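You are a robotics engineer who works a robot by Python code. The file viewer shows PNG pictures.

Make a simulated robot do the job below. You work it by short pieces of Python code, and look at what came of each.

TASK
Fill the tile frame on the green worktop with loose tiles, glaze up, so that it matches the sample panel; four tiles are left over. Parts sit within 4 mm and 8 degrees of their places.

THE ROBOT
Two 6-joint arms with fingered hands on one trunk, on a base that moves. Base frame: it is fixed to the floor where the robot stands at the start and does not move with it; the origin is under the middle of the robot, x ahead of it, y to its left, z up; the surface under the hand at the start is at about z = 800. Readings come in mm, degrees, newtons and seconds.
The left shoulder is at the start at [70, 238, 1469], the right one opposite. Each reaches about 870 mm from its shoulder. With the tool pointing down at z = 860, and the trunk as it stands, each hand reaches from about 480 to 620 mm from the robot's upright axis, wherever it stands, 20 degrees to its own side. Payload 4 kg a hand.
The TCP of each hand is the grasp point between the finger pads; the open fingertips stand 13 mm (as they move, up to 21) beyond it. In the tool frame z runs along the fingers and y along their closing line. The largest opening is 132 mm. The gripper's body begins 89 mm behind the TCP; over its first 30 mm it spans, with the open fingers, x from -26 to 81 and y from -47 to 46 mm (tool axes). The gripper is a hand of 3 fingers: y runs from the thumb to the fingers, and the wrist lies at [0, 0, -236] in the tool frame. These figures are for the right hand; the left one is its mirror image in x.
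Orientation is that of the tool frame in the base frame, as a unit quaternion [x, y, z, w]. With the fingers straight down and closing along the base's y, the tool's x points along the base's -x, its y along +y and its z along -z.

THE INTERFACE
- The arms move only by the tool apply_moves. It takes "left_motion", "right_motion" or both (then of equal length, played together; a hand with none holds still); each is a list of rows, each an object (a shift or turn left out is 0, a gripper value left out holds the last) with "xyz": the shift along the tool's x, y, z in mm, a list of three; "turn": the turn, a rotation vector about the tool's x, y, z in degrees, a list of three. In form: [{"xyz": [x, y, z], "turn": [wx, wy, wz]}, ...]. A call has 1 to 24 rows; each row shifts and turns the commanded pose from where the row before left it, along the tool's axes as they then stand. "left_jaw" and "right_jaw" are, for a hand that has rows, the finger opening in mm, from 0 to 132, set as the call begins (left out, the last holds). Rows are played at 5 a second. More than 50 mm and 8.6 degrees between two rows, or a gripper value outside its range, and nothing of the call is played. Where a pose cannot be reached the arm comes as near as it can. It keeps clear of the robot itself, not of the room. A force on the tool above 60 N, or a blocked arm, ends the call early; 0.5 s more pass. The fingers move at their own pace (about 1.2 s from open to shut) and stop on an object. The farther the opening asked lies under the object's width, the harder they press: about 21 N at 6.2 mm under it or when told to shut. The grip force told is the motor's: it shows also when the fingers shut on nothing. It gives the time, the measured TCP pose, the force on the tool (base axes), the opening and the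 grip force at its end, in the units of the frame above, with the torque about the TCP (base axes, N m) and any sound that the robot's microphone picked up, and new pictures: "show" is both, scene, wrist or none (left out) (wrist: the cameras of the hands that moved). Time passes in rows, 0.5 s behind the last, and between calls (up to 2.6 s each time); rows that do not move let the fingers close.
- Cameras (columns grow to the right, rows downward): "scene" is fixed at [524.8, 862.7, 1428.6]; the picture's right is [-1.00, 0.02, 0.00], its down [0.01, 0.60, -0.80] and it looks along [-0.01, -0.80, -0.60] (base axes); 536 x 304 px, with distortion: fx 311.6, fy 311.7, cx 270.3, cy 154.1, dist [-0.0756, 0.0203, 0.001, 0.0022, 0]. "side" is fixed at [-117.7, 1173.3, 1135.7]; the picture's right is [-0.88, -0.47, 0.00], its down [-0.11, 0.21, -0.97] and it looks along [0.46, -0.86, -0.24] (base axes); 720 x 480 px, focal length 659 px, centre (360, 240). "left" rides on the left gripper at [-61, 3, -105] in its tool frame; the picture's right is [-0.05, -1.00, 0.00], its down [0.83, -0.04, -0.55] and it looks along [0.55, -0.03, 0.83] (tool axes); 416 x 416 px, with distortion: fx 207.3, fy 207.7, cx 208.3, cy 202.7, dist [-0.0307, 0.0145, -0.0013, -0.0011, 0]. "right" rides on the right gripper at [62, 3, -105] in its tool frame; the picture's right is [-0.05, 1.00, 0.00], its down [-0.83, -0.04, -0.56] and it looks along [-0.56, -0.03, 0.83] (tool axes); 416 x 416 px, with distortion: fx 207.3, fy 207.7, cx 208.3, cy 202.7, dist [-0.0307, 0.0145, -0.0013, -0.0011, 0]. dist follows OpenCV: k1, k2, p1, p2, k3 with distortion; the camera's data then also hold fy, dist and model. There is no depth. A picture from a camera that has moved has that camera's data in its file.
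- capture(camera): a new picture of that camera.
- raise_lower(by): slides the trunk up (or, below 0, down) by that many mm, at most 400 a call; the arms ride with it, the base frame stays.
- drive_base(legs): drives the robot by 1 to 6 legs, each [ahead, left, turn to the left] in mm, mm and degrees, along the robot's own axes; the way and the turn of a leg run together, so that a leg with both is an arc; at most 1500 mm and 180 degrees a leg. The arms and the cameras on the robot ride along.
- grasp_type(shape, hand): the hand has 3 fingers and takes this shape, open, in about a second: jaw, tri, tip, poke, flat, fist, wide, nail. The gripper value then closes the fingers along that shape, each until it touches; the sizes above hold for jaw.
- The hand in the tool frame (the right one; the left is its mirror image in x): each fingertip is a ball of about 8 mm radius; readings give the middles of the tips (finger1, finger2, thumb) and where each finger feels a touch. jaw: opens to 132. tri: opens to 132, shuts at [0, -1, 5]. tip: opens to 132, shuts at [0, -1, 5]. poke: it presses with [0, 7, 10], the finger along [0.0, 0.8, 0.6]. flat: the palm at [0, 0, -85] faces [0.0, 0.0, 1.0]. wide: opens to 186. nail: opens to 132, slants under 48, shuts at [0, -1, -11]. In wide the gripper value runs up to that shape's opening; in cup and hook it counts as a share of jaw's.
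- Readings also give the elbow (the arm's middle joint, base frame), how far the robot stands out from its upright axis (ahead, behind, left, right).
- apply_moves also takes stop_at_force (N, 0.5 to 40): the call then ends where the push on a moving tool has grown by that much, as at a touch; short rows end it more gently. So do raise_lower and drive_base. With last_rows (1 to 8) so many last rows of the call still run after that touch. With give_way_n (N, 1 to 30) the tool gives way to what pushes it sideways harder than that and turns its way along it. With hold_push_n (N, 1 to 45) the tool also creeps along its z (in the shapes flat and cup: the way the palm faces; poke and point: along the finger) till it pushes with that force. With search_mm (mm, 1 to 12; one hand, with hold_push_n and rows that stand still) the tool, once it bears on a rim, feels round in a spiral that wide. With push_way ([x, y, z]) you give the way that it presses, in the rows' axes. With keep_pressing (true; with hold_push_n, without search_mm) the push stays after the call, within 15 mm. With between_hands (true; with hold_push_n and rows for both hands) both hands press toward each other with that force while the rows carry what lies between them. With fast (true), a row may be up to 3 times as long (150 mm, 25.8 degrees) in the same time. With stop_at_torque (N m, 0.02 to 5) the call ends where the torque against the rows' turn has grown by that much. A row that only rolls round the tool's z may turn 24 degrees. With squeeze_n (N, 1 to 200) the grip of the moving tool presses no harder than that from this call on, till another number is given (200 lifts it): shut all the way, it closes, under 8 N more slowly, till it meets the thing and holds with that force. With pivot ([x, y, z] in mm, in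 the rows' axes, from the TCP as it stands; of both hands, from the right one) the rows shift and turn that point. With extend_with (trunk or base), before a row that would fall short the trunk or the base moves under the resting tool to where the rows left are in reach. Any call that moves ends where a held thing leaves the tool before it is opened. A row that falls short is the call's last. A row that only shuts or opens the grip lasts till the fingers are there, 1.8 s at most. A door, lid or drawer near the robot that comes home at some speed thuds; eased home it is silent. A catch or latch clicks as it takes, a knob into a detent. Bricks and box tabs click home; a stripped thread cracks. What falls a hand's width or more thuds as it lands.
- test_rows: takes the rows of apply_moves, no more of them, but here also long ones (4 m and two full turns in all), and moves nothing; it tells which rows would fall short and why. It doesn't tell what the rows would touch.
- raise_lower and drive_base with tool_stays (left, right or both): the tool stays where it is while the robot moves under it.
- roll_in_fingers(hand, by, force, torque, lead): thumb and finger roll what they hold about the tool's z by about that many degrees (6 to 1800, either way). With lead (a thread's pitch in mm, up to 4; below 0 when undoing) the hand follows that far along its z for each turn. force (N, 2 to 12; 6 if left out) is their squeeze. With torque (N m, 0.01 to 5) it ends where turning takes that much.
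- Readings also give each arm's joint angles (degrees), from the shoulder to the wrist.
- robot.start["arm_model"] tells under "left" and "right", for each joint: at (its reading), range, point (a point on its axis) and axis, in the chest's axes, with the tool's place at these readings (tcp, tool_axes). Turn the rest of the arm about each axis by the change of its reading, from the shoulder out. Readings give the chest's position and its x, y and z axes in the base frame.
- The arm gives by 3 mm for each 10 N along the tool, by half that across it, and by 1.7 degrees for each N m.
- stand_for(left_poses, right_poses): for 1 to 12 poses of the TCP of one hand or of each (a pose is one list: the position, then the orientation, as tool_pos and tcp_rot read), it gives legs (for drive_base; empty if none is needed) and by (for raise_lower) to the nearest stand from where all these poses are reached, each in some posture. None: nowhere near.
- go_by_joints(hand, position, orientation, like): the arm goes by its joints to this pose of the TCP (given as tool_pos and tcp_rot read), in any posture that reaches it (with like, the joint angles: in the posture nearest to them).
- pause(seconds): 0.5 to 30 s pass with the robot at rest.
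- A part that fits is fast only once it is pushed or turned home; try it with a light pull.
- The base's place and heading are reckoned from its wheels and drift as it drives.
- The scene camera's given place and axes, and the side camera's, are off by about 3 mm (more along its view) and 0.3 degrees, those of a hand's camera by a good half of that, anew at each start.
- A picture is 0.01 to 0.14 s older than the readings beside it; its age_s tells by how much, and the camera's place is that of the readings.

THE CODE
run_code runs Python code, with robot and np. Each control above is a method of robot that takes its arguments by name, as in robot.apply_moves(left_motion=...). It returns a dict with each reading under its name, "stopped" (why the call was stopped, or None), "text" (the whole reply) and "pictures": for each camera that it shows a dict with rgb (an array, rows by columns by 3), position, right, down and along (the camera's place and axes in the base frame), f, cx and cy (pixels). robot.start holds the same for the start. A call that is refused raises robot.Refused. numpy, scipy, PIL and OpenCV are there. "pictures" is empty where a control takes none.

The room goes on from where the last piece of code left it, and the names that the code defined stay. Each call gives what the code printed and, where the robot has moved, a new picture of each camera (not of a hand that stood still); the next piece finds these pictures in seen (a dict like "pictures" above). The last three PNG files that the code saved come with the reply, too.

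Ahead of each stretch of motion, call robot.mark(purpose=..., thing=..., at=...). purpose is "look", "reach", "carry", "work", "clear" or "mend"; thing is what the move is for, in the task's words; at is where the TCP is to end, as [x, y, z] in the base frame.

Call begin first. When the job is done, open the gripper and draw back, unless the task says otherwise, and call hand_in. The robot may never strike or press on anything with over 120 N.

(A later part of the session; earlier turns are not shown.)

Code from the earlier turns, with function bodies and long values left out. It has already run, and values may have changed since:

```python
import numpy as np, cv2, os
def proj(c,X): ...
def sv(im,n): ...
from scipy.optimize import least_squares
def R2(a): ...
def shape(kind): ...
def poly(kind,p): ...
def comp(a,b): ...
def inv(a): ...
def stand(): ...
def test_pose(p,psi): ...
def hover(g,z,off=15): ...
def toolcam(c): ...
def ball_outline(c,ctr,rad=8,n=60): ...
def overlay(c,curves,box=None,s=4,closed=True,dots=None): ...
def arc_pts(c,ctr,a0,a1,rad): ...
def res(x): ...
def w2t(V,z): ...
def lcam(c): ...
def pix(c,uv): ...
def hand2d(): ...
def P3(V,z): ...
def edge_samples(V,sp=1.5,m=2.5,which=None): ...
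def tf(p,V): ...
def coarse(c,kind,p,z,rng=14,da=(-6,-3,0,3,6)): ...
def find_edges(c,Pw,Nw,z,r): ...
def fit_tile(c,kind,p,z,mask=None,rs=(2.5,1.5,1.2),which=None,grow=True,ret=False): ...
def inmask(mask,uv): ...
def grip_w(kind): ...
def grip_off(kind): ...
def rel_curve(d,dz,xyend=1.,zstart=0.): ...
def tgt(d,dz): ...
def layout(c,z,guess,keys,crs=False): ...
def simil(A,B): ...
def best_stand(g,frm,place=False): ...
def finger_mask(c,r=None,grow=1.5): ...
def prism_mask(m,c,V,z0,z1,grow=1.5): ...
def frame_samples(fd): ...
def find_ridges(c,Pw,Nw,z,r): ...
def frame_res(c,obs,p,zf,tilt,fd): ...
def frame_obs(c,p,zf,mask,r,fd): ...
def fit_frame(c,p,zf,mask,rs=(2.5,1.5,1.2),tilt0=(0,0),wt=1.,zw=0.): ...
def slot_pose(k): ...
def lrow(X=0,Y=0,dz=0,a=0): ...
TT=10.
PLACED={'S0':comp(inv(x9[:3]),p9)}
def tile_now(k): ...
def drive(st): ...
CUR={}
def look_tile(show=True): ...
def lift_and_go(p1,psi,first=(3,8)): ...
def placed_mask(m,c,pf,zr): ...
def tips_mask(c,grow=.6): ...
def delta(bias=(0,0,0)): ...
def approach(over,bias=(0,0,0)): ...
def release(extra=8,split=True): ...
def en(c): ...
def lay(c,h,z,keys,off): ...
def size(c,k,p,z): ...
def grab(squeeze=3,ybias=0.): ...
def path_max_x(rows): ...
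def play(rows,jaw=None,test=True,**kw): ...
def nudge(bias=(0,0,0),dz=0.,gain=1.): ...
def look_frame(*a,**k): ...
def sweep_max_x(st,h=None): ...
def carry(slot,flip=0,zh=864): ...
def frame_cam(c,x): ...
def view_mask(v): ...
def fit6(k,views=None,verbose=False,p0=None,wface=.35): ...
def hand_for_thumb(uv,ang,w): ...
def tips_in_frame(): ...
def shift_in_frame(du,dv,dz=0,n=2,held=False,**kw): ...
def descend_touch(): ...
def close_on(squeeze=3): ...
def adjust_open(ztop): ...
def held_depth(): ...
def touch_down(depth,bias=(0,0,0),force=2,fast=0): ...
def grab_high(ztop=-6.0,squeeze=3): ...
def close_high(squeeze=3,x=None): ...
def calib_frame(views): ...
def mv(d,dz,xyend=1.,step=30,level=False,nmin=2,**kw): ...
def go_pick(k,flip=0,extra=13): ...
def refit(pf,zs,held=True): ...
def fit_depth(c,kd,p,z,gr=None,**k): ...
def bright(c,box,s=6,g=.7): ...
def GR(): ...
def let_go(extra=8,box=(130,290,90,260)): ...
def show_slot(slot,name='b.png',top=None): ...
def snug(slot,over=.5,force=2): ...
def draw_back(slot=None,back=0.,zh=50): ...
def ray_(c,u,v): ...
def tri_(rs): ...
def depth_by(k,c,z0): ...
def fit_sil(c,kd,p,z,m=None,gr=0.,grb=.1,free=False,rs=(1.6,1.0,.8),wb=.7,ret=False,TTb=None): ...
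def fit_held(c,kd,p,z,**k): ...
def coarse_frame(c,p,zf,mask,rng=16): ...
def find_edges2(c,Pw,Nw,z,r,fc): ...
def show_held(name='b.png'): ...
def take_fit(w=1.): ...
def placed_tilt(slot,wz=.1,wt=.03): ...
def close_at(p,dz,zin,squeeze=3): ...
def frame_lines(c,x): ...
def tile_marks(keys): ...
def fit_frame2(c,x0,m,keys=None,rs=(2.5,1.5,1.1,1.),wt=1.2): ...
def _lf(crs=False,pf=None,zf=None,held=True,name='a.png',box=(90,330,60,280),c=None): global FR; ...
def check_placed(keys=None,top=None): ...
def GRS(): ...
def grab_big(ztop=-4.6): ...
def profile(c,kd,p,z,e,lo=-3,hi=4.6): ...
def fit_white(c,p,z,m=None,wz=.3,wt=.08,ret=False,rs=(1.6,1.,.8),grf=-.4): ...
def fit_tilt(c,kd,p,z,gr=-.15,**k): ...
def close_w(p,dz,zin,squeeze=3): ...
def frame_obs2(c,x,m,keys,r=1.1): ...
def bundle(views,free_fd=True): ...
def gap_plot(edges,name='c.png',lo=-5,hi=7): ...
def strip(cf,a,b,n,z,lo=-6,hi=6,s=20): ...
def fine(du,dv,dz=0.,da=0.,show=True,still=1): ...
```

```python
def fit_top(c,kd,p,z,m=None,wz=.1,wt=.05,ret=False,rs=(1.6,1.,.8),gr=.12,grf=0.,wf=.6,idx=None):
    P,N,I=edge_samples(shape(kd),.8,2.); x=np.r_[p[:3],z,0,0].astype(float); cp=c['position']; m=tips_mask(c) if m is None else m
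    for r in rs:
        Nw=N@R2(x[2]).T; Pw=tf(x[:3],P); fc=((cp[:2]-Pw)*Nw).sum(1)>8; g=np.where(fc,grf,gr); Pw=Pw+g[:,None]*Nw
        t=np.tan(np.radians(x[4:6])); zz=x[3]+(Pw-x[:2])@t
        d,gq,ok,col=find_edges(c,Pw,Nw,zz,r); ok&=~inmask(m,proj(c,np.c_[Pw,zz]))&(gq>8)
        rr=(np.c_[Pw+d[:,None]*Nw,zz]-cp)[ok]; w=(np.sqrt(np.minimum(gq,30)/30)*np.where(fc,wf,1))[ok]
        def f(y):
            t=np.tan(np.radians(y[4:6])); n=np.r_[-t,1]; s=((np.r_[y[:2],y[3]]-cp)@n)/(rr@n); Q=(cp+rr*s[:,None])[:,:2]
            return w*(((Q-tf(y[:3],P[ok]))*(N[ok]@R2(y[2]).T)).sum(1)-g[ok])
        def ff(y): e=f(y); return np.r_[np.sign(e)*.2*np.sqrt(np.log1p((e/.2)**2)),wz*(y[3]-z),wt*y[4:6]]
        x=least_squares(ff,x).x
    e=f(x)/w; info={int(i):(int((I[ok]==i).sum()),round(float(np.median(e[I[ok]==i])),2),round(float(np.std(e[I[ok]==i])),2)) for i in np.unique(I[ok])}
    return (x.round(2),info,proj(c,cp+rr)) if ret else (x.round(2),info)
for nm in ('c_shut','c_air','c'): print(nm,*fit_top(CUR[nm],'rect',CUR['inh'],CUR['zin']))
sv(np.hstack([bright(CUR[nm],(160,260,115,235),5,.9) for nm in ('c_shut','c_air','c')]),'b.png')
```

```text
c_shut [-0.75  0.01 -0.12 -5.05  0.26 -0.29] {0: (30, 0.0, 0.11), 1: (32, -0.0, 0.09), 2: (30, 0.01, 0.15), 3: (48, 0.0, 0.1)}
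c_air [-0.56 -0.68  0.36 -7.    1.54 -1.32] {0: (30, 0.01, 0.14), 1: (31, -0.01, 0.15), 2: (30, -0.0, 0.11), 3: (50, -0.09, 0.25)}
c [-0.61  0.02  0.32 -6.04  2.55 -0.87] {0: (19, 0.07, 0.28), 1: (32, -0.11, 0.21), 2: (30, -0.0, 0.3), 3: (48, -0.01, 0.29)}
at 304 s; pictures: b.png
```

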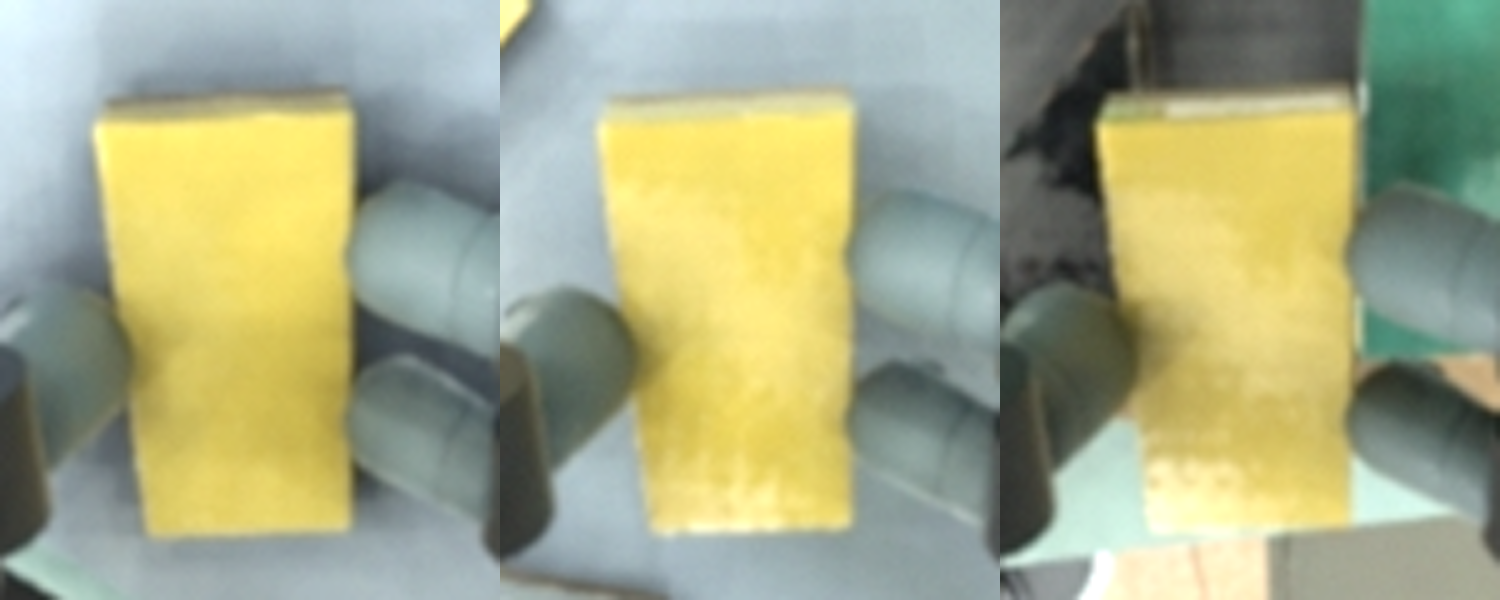

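```python
_sh_big=show_held
def show_held(name='b.png'):
    kd=CUR['kd']
    if kd=='big': return _sh_big(name)
    c=CUR['c']; x,info,dots=fit_top(c,kd,CUR['inh'],CUR['zin'],wz=1.,wt=.15,ret=True,gr=.1)
    t=np.tan(np.radians(x[4:6])); p=np.r_[x[:2]+TT*t,x[2]]; CUR['inh_fit']=p; print('held',x,info,'-> foot',p.round(2))
    if 'goal' in CUR and 'x' in CUR: print('foot off goal',(comp(inv(CUR['x'][:3]),p)-CUR['goal']).round(2))
    V=poly(kd,x[:3]); zt=x[3]+(V-x[:2])@t; cur=[proj(c,np.c_[V,zt]),proj(c,np.c_[V+TT*t,zt-TT])]
    uv=np.vstack(cur); lo=(uv.min(0)-16).astype(int); hi=(uv.max(0)+16).astype(int); s=6
    c_=dict(c); sub=c['rgb'][lo[1]:hi[1],lo[0]:hi[0]]; top=np.percentile(sub,99); c_['rgb']=np.clip((c['rgb'].astype(float)/top)**.8*250,0,255).astype(np.uint8)
    b=(lo[0],hi[0],lo[1],hi[1]); sv(np.hstack([overlay(c_,[],b,s),overlay(c_,cur,b,s,dots=dots)]),name)
def take_fit(w=1.): CUR['inh']=CUR['inh']+w*(CUR['inh_fit']-CUR['inh'])
CUR['inh']=np.array([-.35,-.1,.3]); CUR['zin']=-5.6; approach(8.8)
```

```text
t 305.6 p [ 381.5 -430.7  840.7] psi -98.38 zaxis [-0.1   0.24] F [0.7, 0.2, -0.7] w 23.7 gf 2.9 base [-5.0, -2.3, 4.9] cz 1385.4
frame [ 14.03  60.67  90.17 -24.45   0.14  -0.45] [(42, 0.42), (83, 0.18), (130, 0.11)] rib z 816.2
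held [-1.01 -0.04  0.88] {'grow': np.float64(0.06), 'n': 67, 'edge': {0: -0.11, 1: 0.17, 2: -0.16, 3: 0.06}, 'rms': 0.12} was [-0.35 -0.1   0.3 ] | off goal [-0.5   0.35  0.13] bottom over ribs 8.9
held [-0.97  0.06  0.78 -5.32  0.58  0.67] {0: (30, 0.0, 0.2), 1: (27, 0.06, 0.17), 2: (30, 0.0, 0.22), 3: (47, 0.02, 0.18)} -> foot [-0.87  0.18  0.78]
foot off goal [-0.22  0.87  0.61]
at 306 s; pictures: scene, right, side, a.png, b.png
```

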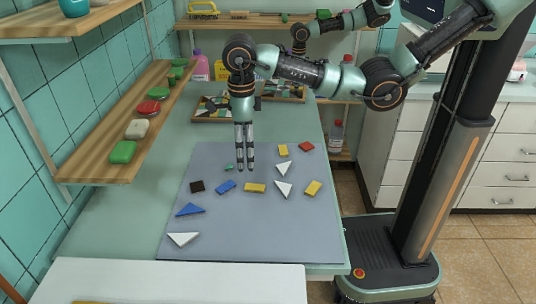

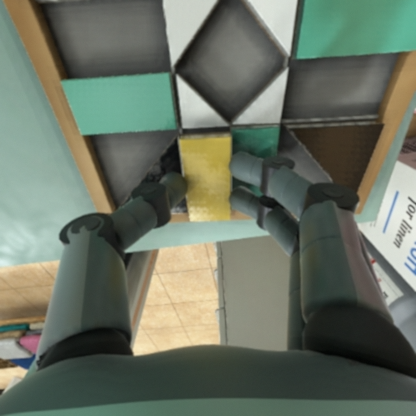

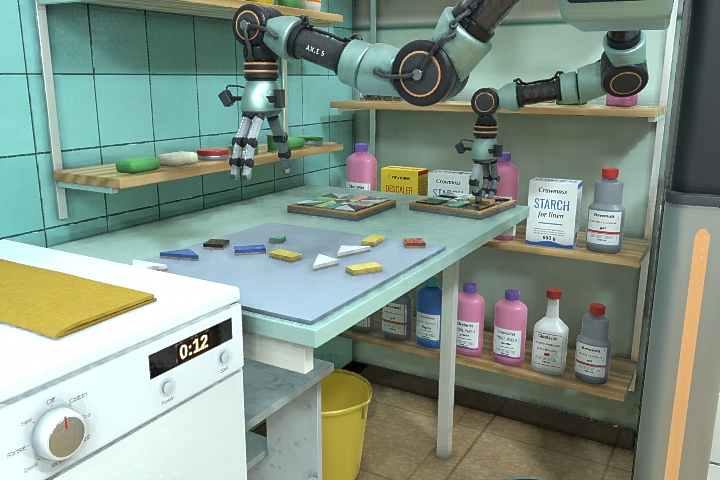

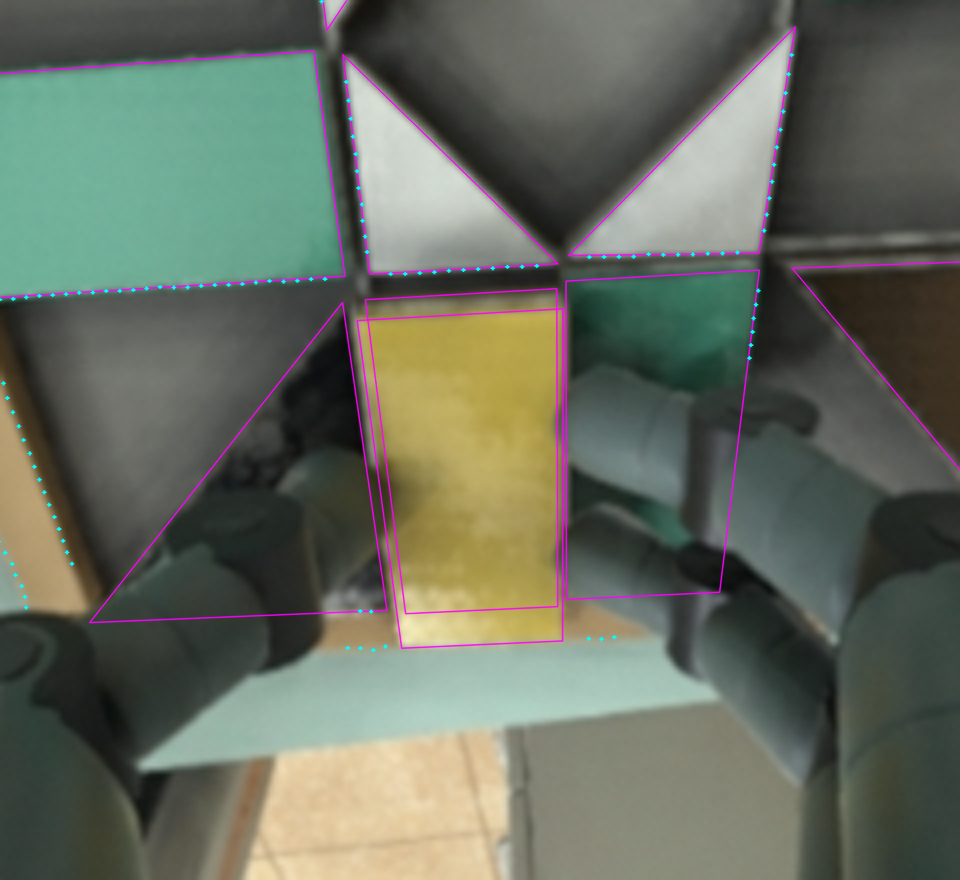

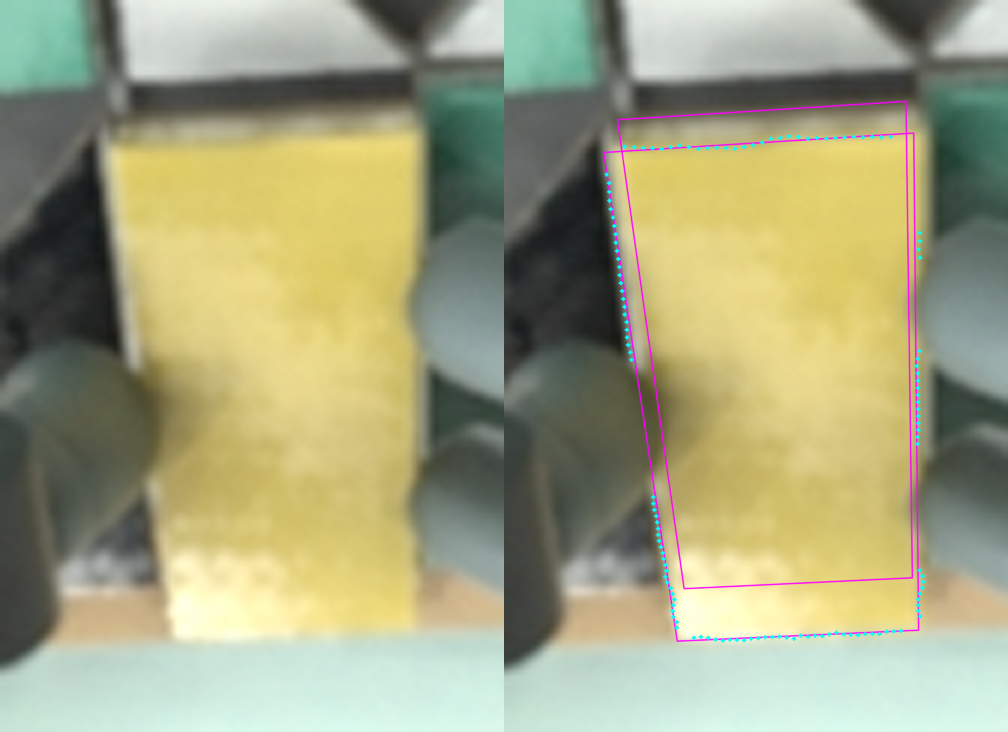

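```python
CUR['inh']=np.array([-.4,-.05,.35]); fine(.15,-.3,-1.5,da=-.15)
```

```text
t 306.3 p [ 381.3 -430.7  839.8] psi -98.38 zaxis [-0.11  0.12] F [0.8, 0.1, -0.8] w 23.7 gf 3.1 base [-5.0, -2.2, 4.9] cz 1385.4
frame [ 13.59  60.44  90.25 -23.48   0.16  -0.33] [(4, 0.14), (42, 0.47), (82, 0.19), (129, 0.1)] rib z 816.3
held [-0.41  0.   -0.49] {'grow': np.float64(-0.03), 'n': 63, 'edge': {0: -0.11, 1: 0.0, 2: -0.05, 3: 0.04}, 'rms': 0.11} was [-0.4  -0.05  0.35] | off goal [-0.2   0.04  0.1 ] bottom over ribs 7.9
asked [ 0.15 -0.3  -1.5  -0.15] got [ 0.25 -0.36 -0.97 -0.08] joints [ 0.1 -0.1  0.  -0.2 -0.1  0.1 -0.1]
held [-0.55 -0.09 -0.45 -5.77  3.94 -0.43] {0: (30, 0.0, 0.32), 1: (32, -0.01, 0.12), 2: (30, 0.03, 0.31), 3: (41, -0.07, 0.22)} -> foot [ 0.14 -0.17 -0.45]
foot off goal [-0.32 -0.49 -0.7 ]
at 306 s; pictures: scene, side, a.png, b.png
```

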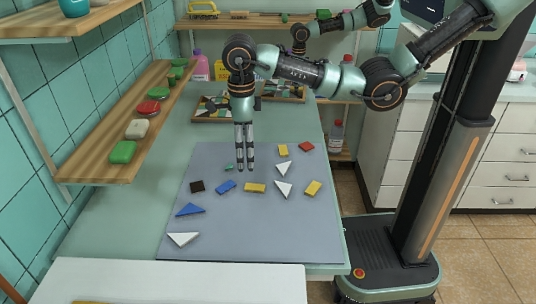

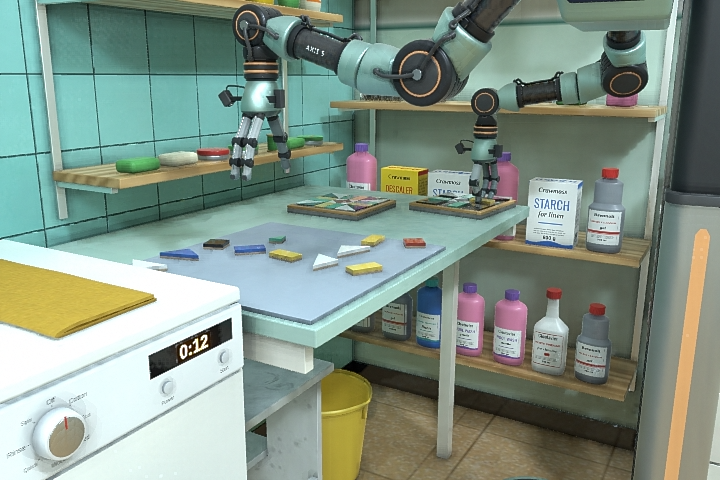

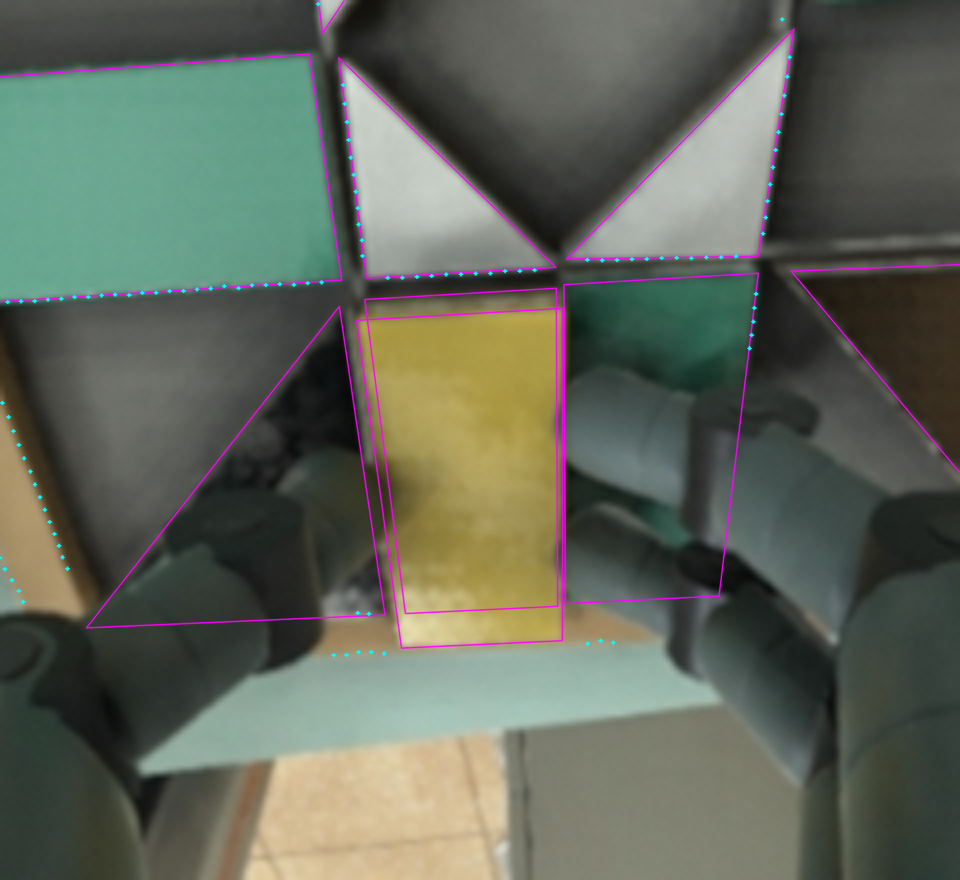

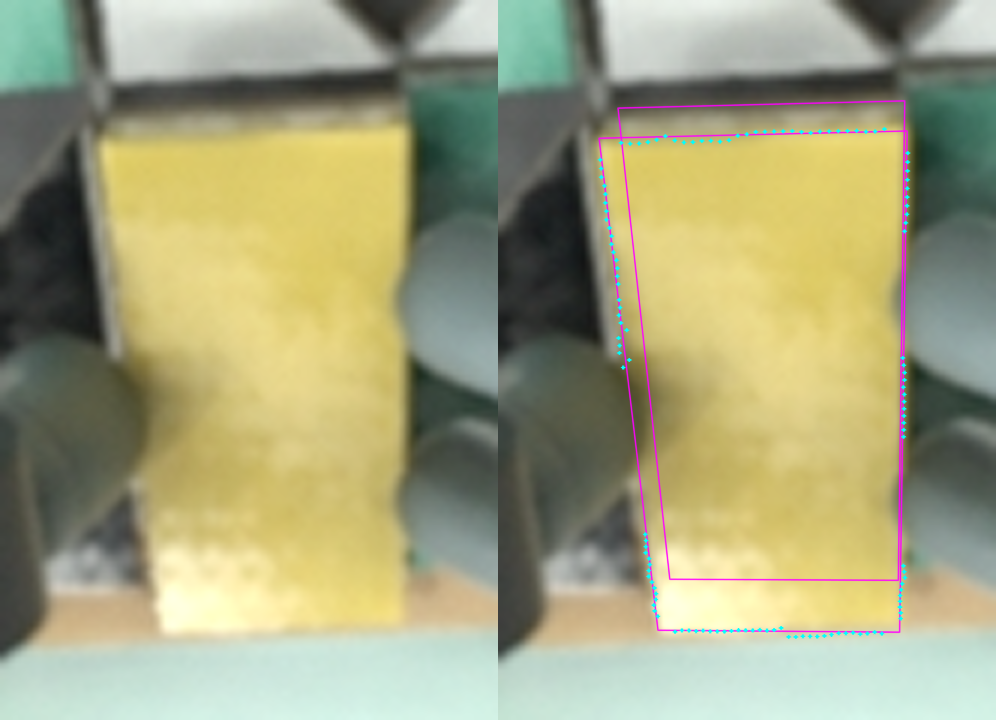

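```python
let_go(8)
```

```text
t 307.3 p [ 381.4 -430.7  840. ] psi -98.38 zaxis [-0.11  0.12] F [-0.4, 0.2, -1.6] w 30.5 gf 0.0 base [-5.0, -2.2, 4.9] cz 1385.4
[[11.5, 24.4, 6.2], [-11.3, 24.1, 6.3], [-0.5, -24.9, 3.9]] None
frame [ 13.64  60.36  90.26 -23.8    0.09  -0.35] [(5, 0.11), (42, 0.51), (99, 0.18), (118, 0.11)] rib z 816.2
before [-60.43  14.25 -89.9 ]
Y2 [-59.78  13.82 -89.63] off [ 0.45 -0.39  0.37] {'grow': np.float64(0.13), 'n': 102, 'edge': {0: -0.0, 1: -0.0, 2: -0.0, 3: -0.0}, 'rms': 0.1}
[array([-48.9, -10.5,  17.6]), array([-71.7, -10.1,  17.5]), array([-60.7,  38.8,  19.9])]
at 307 s; pictures: scene, right, side, a.png, b.png
```

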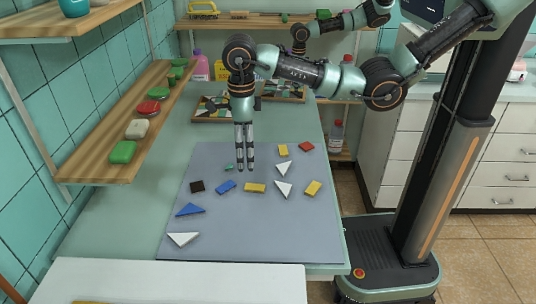

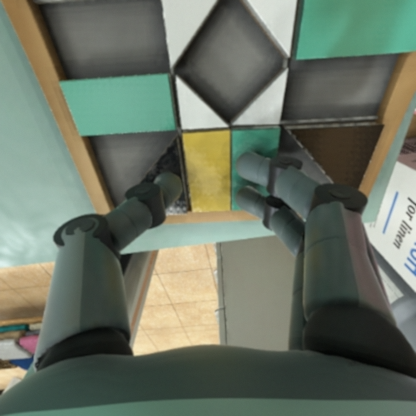

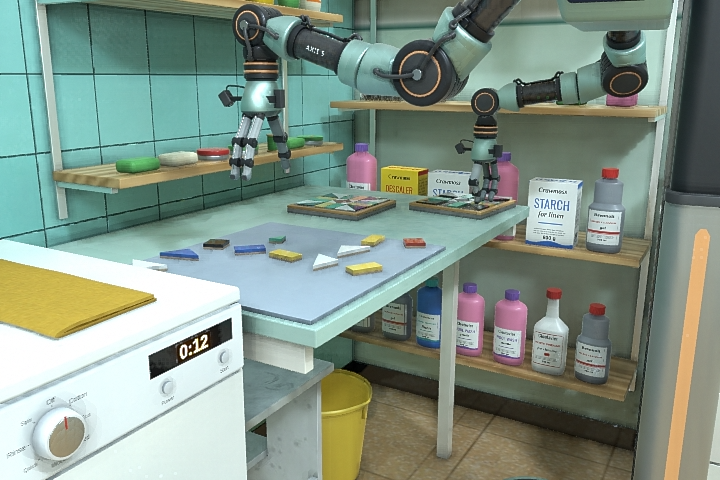

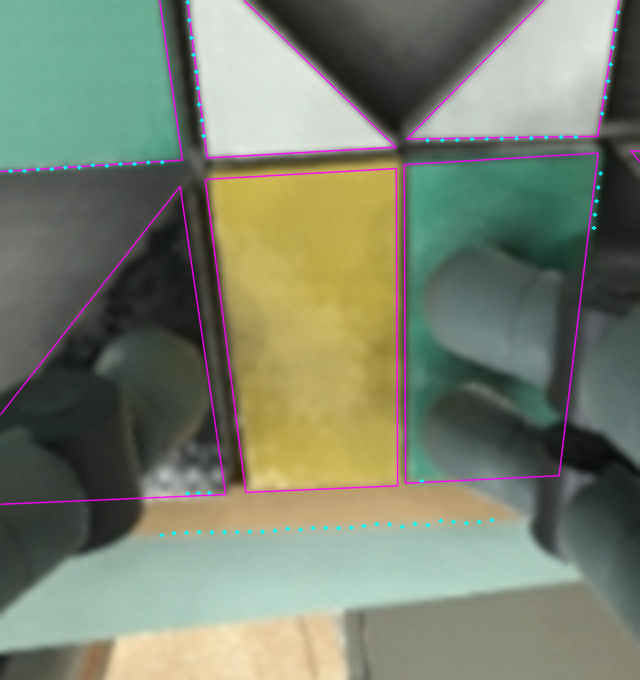

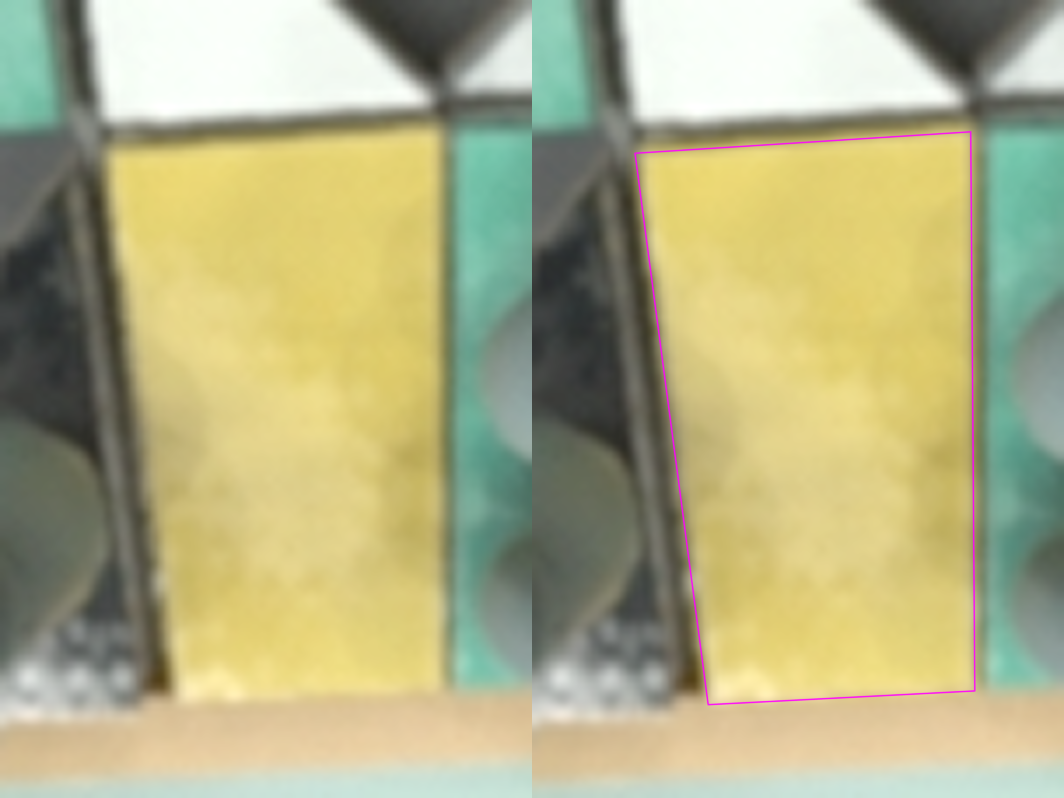

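```python
draw_back(); import shutil; shutil.copy('b.png','d.png'); go_pick('w1',0)
```

```text
t 308.6 p [ 369.6 -426.8  866. ] psi -98.38 zaxis [0.01 0.11] F [0.4, -0.1, 0.4] w 30.2 gf 0.0 base [-5.0, -2.2, 4.9] cz 1385.3
frame [ 15.33  72.19  90.14 -49.23  -0.02  -0.12] [(1, 0.31), (45, 0.1), (108, 0.11), (157, 0.11)] rib z 816.8
Y2 [-59.62  13.79 -89.82] off [ 0.6  -0.42  0.18] {'grow': np.float64(0.0), 'n': 102, 'edge': {0: 0.08, 1: 0.0, 2: 0.07, 3: -0.0}, 'rms': 0.1}
Y2 pose [-59.13  13.74 -89.8 ] dz 1.3 tilt [0.5 0.6] grow -0.12 corners [(-88, 28, 1.2), (-87, 0, 0.9), (-31, 0, 1.4), (-31, 28, 1.7)] views 2
stand [ -5. 100.  28.] grip [466.8 101.8 -23.6]
t 313.5 p [462.   90.2 862.7] psi -23.67 zaxis [-0.32  0.07] F [0.1, 1.0, 0.1] w 42.5 gf 0.1 base [-10.0, 102.7, 28.1] cz 1384.5
hover miss [ 0.  -0.6 -0.3]
tile [-6.54 15.94  1.36] expected [-2.6 12.6  0.1] {'grow': np.float64(0.21), 'n': 120, 'edge': {0: 0.0, 1: 0.0, 2: -0.0}, 'rms': 0.01}
at 314 s; pictures: scene, right, left, side, b.png, d.png, a.png
```

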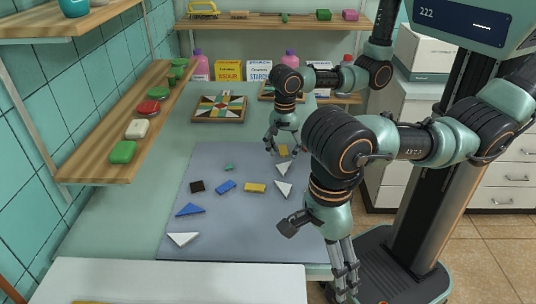

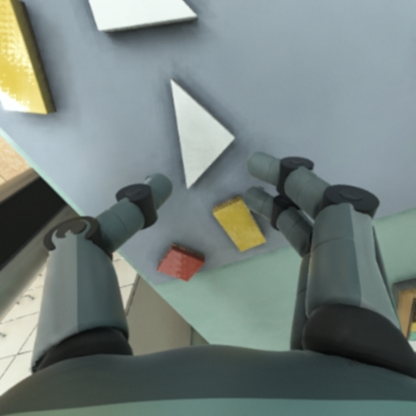

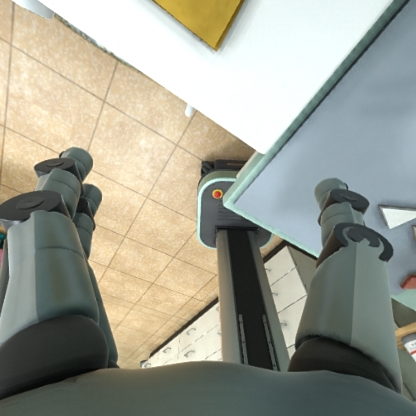

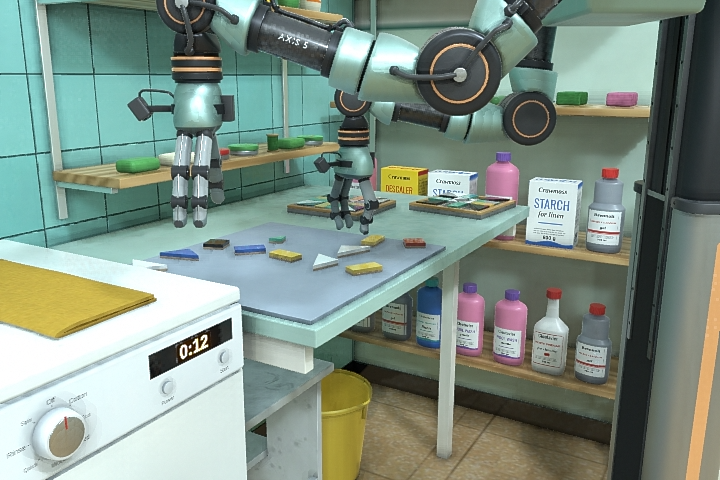

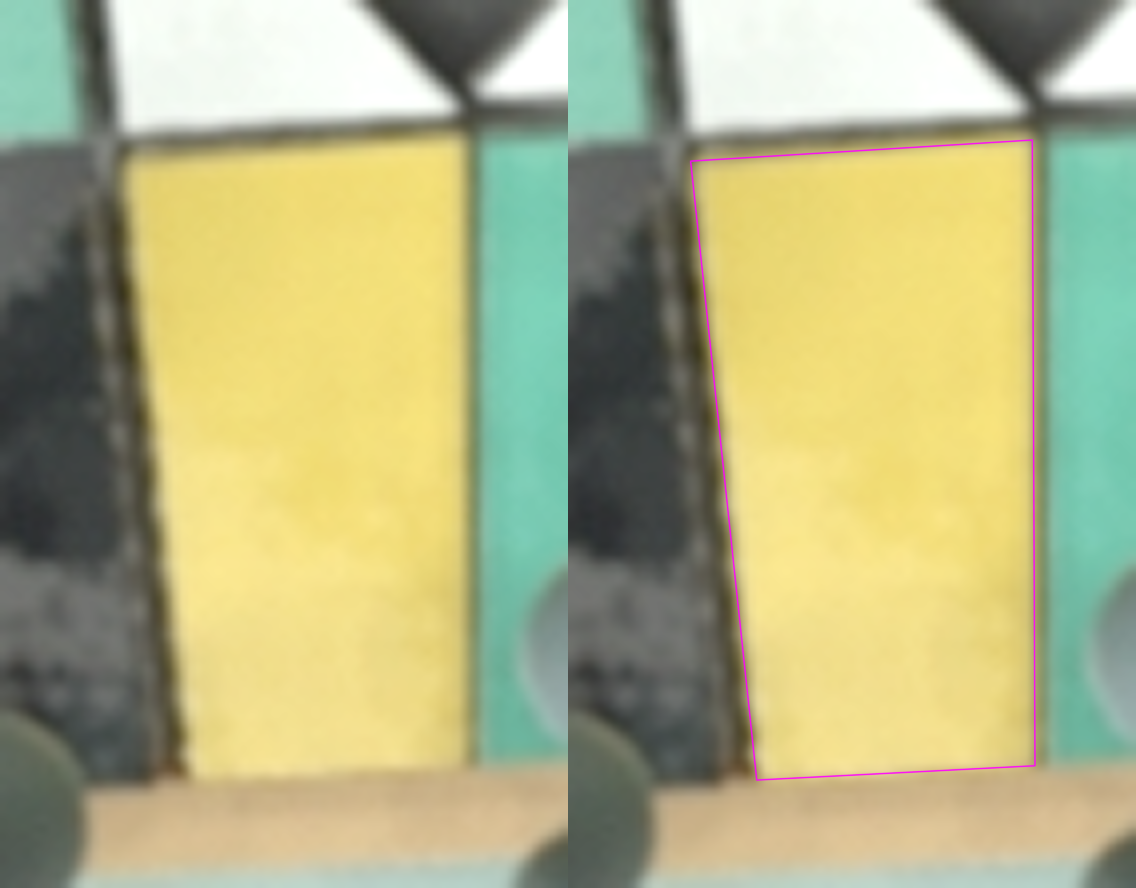

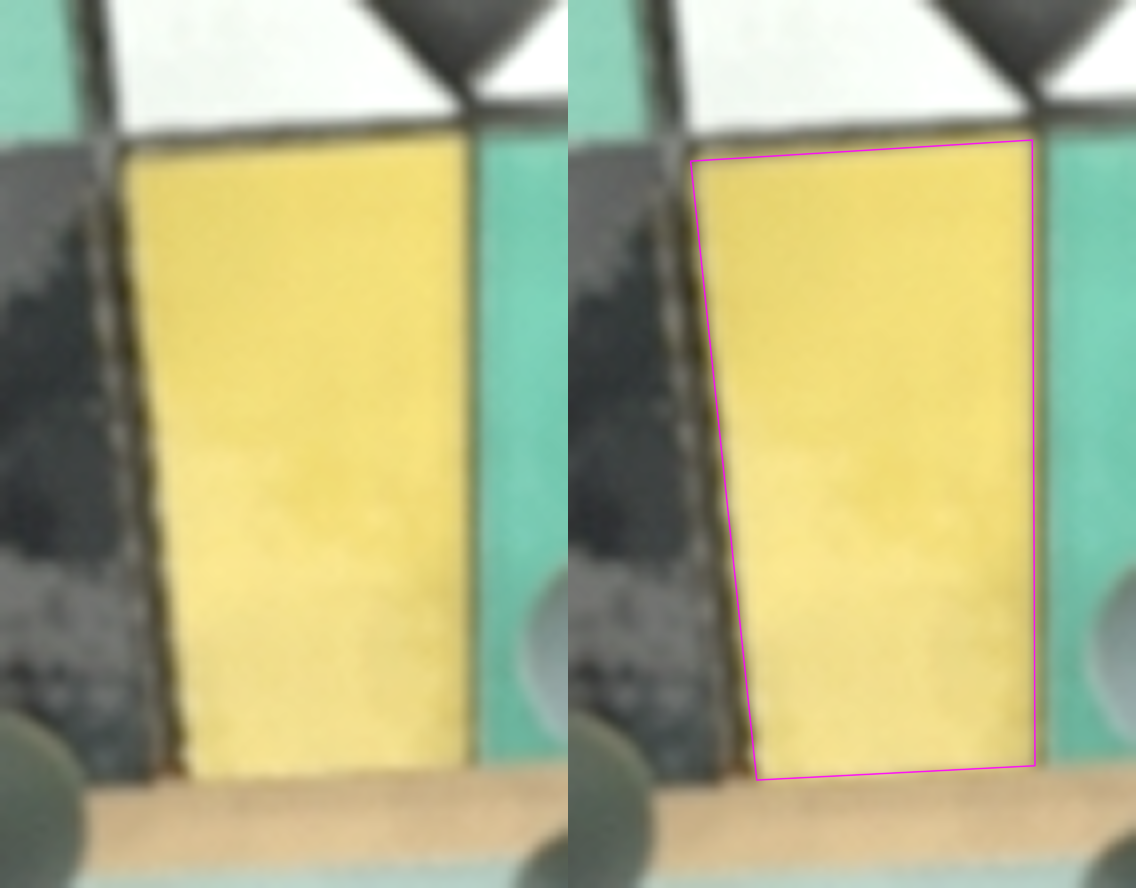

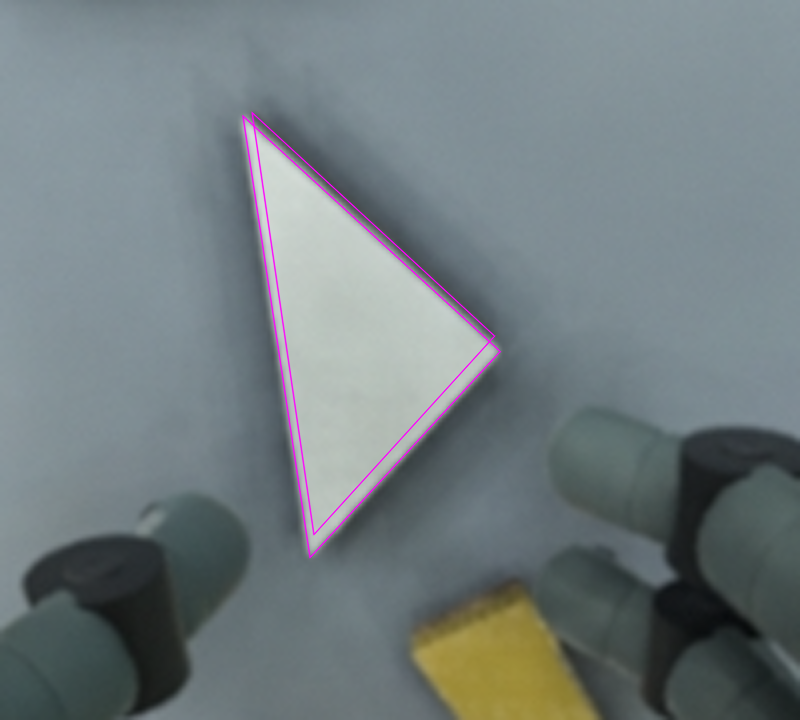

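```python
PLACED['Y2']=np.array([-59.75,13.8,-89.75]); grab_big(-4.6)
c=CUR['c_open']; xo,info=fit_white(c,CUR['x_open'][:3]+[0,1,0],-4.6,m=finger_mask(c,grow=.5),wz=.02,wt=.5); print(xo,info); print(fit_sil(c,'big',xo[:3],xo[3],m=finger_mask(c,grow=.5),gr=.22,grb=0,free=True,rs=(.8,.6,.6)))
```

```text
t 314.8 p [464.6 106.9 824.6] psi -22.33 zaxis [ 0.03 -0.25] F [0.7, 0.8, -0.8] w 42.5 gf 0.2 base [-10.0, 102.7, 28.1] cz 1384.5
None
open [-3.76 -0.38  0.09 -6.33] {0: (53, -0.01), 1: (53, 0.0), 2: (76, 0.0)}
[-3.53  0.85  0.09 -4.87  0.02  0.07] {0: (66, 0.0, 0.07), 1: (66, -0.0, 0.09), 2: (95, 0.0, 0.07)}
(array([-3.61256748,  0.43560913,  0.09161939, -5.33991549]), {0: (66, -0.0, 0.07), 1: (4, -0.0, 0.07), 2: (95, -0.0, 0.07)})
at 315 s; pictures: scene, right, side, c.png
```

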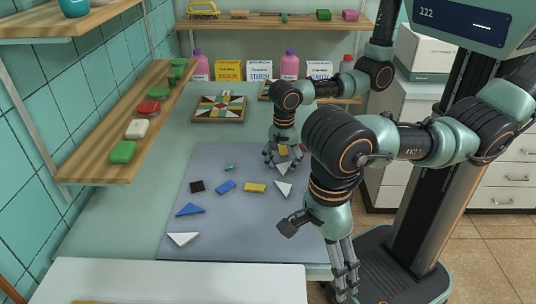

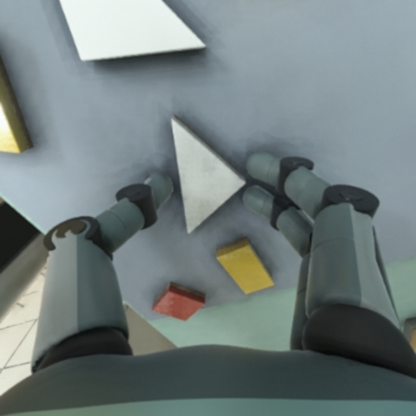

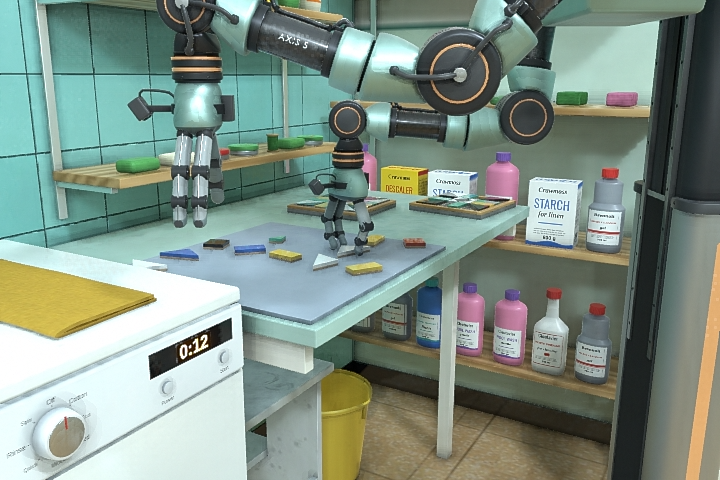

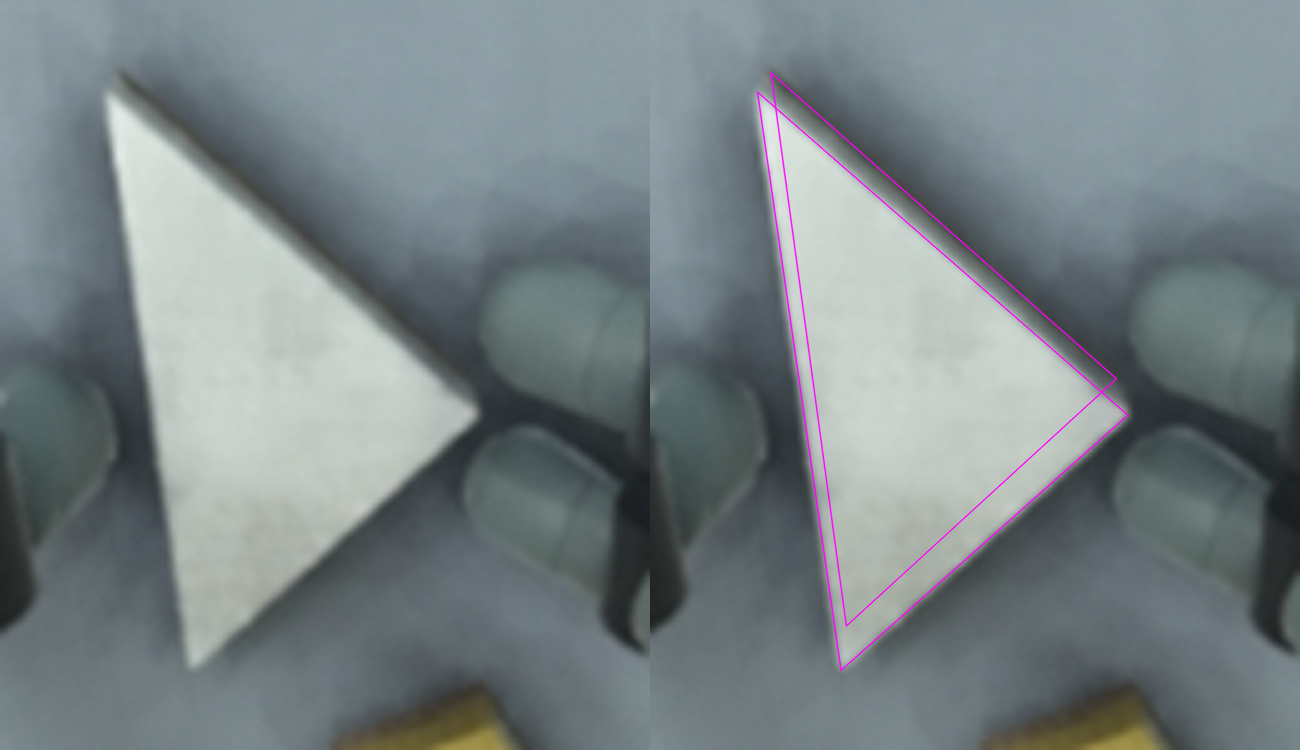

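```python
close_w(np.array([-3.55,.3,.09]),-.7,-4.3); assert -5.4<CUR['zin']<-2.5
carry('W0',0)
```

```text
t 316.0 p [464.7 108.  824.4] psi -22.33 zaxis [ 0.06 -0.1 ] F [-0.5, -0.4, -0.8] w 27.8 gf 3.5 base [-10.0, 102.7, 28.1] cz 1384.4
[[12.1, 22.0, 4.3], [-12.1, 21.0, 6.7], [-0.4, -23.9, 3.3]] [[7.5, 17.0, 4.3], [-6.3, 17.3, 6.1], [-0.7, -16.8, 4.8]] [0.11, -0.06, 0.64]
shut [-2.65  1.23 -0.12 -3.4   0.25  0.42] {0: (46, 0.0, 0.07), 1: (49, -0.0, 0.09), 2: (76, 0.0, 0.07)}
stand [-5.7 60.  12. ] goal [ 515.8 -415.3  -53.1] arm first True
t 319.8 p [ 620.6 -217.   860.6] psi -36.87 zaxis [-0.1  -0.05] F [-0.7, -0.3, -0.6] w 28.0 gf 2.9 base [-10.0, 102.7, 28.1] cz 1384.3
[[6.8, 17.3, 4.4], [-7.3, 17.2, 6.1], [-0.8, -16.5, 3.9]]
t 321.8 p [ 512.2 -417.4  860.6] psi -52.44 zaxis [-0.07  0.22] F [-0.2, -0.6, -0.2] w 28.0 gf 2.6 base [-4.8, 63.0, 12.7] cz 1385.8
coarse shift [ 2. -1.  0.]
frame [-15.46 -81.03  44.11 -44.83  -0.11  -0.4 ] [(58, 0.11), (133, 0.19), (218, 0.19)] rib z 815.8
held [-2.79  1.21  0.61] {'grow': np.float64(-0.24), 'n': 90, 'edge': {0: -0.0, 1: 0.01, 2: 0.0}, 'rms': 0.1} was [-2.65  1.23 -0.12] | off goal [-3.39 -0.45  0.77] bottom over ribs 31.4
held [-2.34  1.13  0.29 -3.82 -0.66  2.53] {0: (45, -0.01, 0.12), 1: (49, 0.0, 0.12), 2: (73, -0.0, 0.18)} -> foot [-2.4   1.47  0.29]
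foot off goal [-3.05 -0.46  1.18]
at 322 s; pictures: scene, right, left, side, a.png, b.png
```

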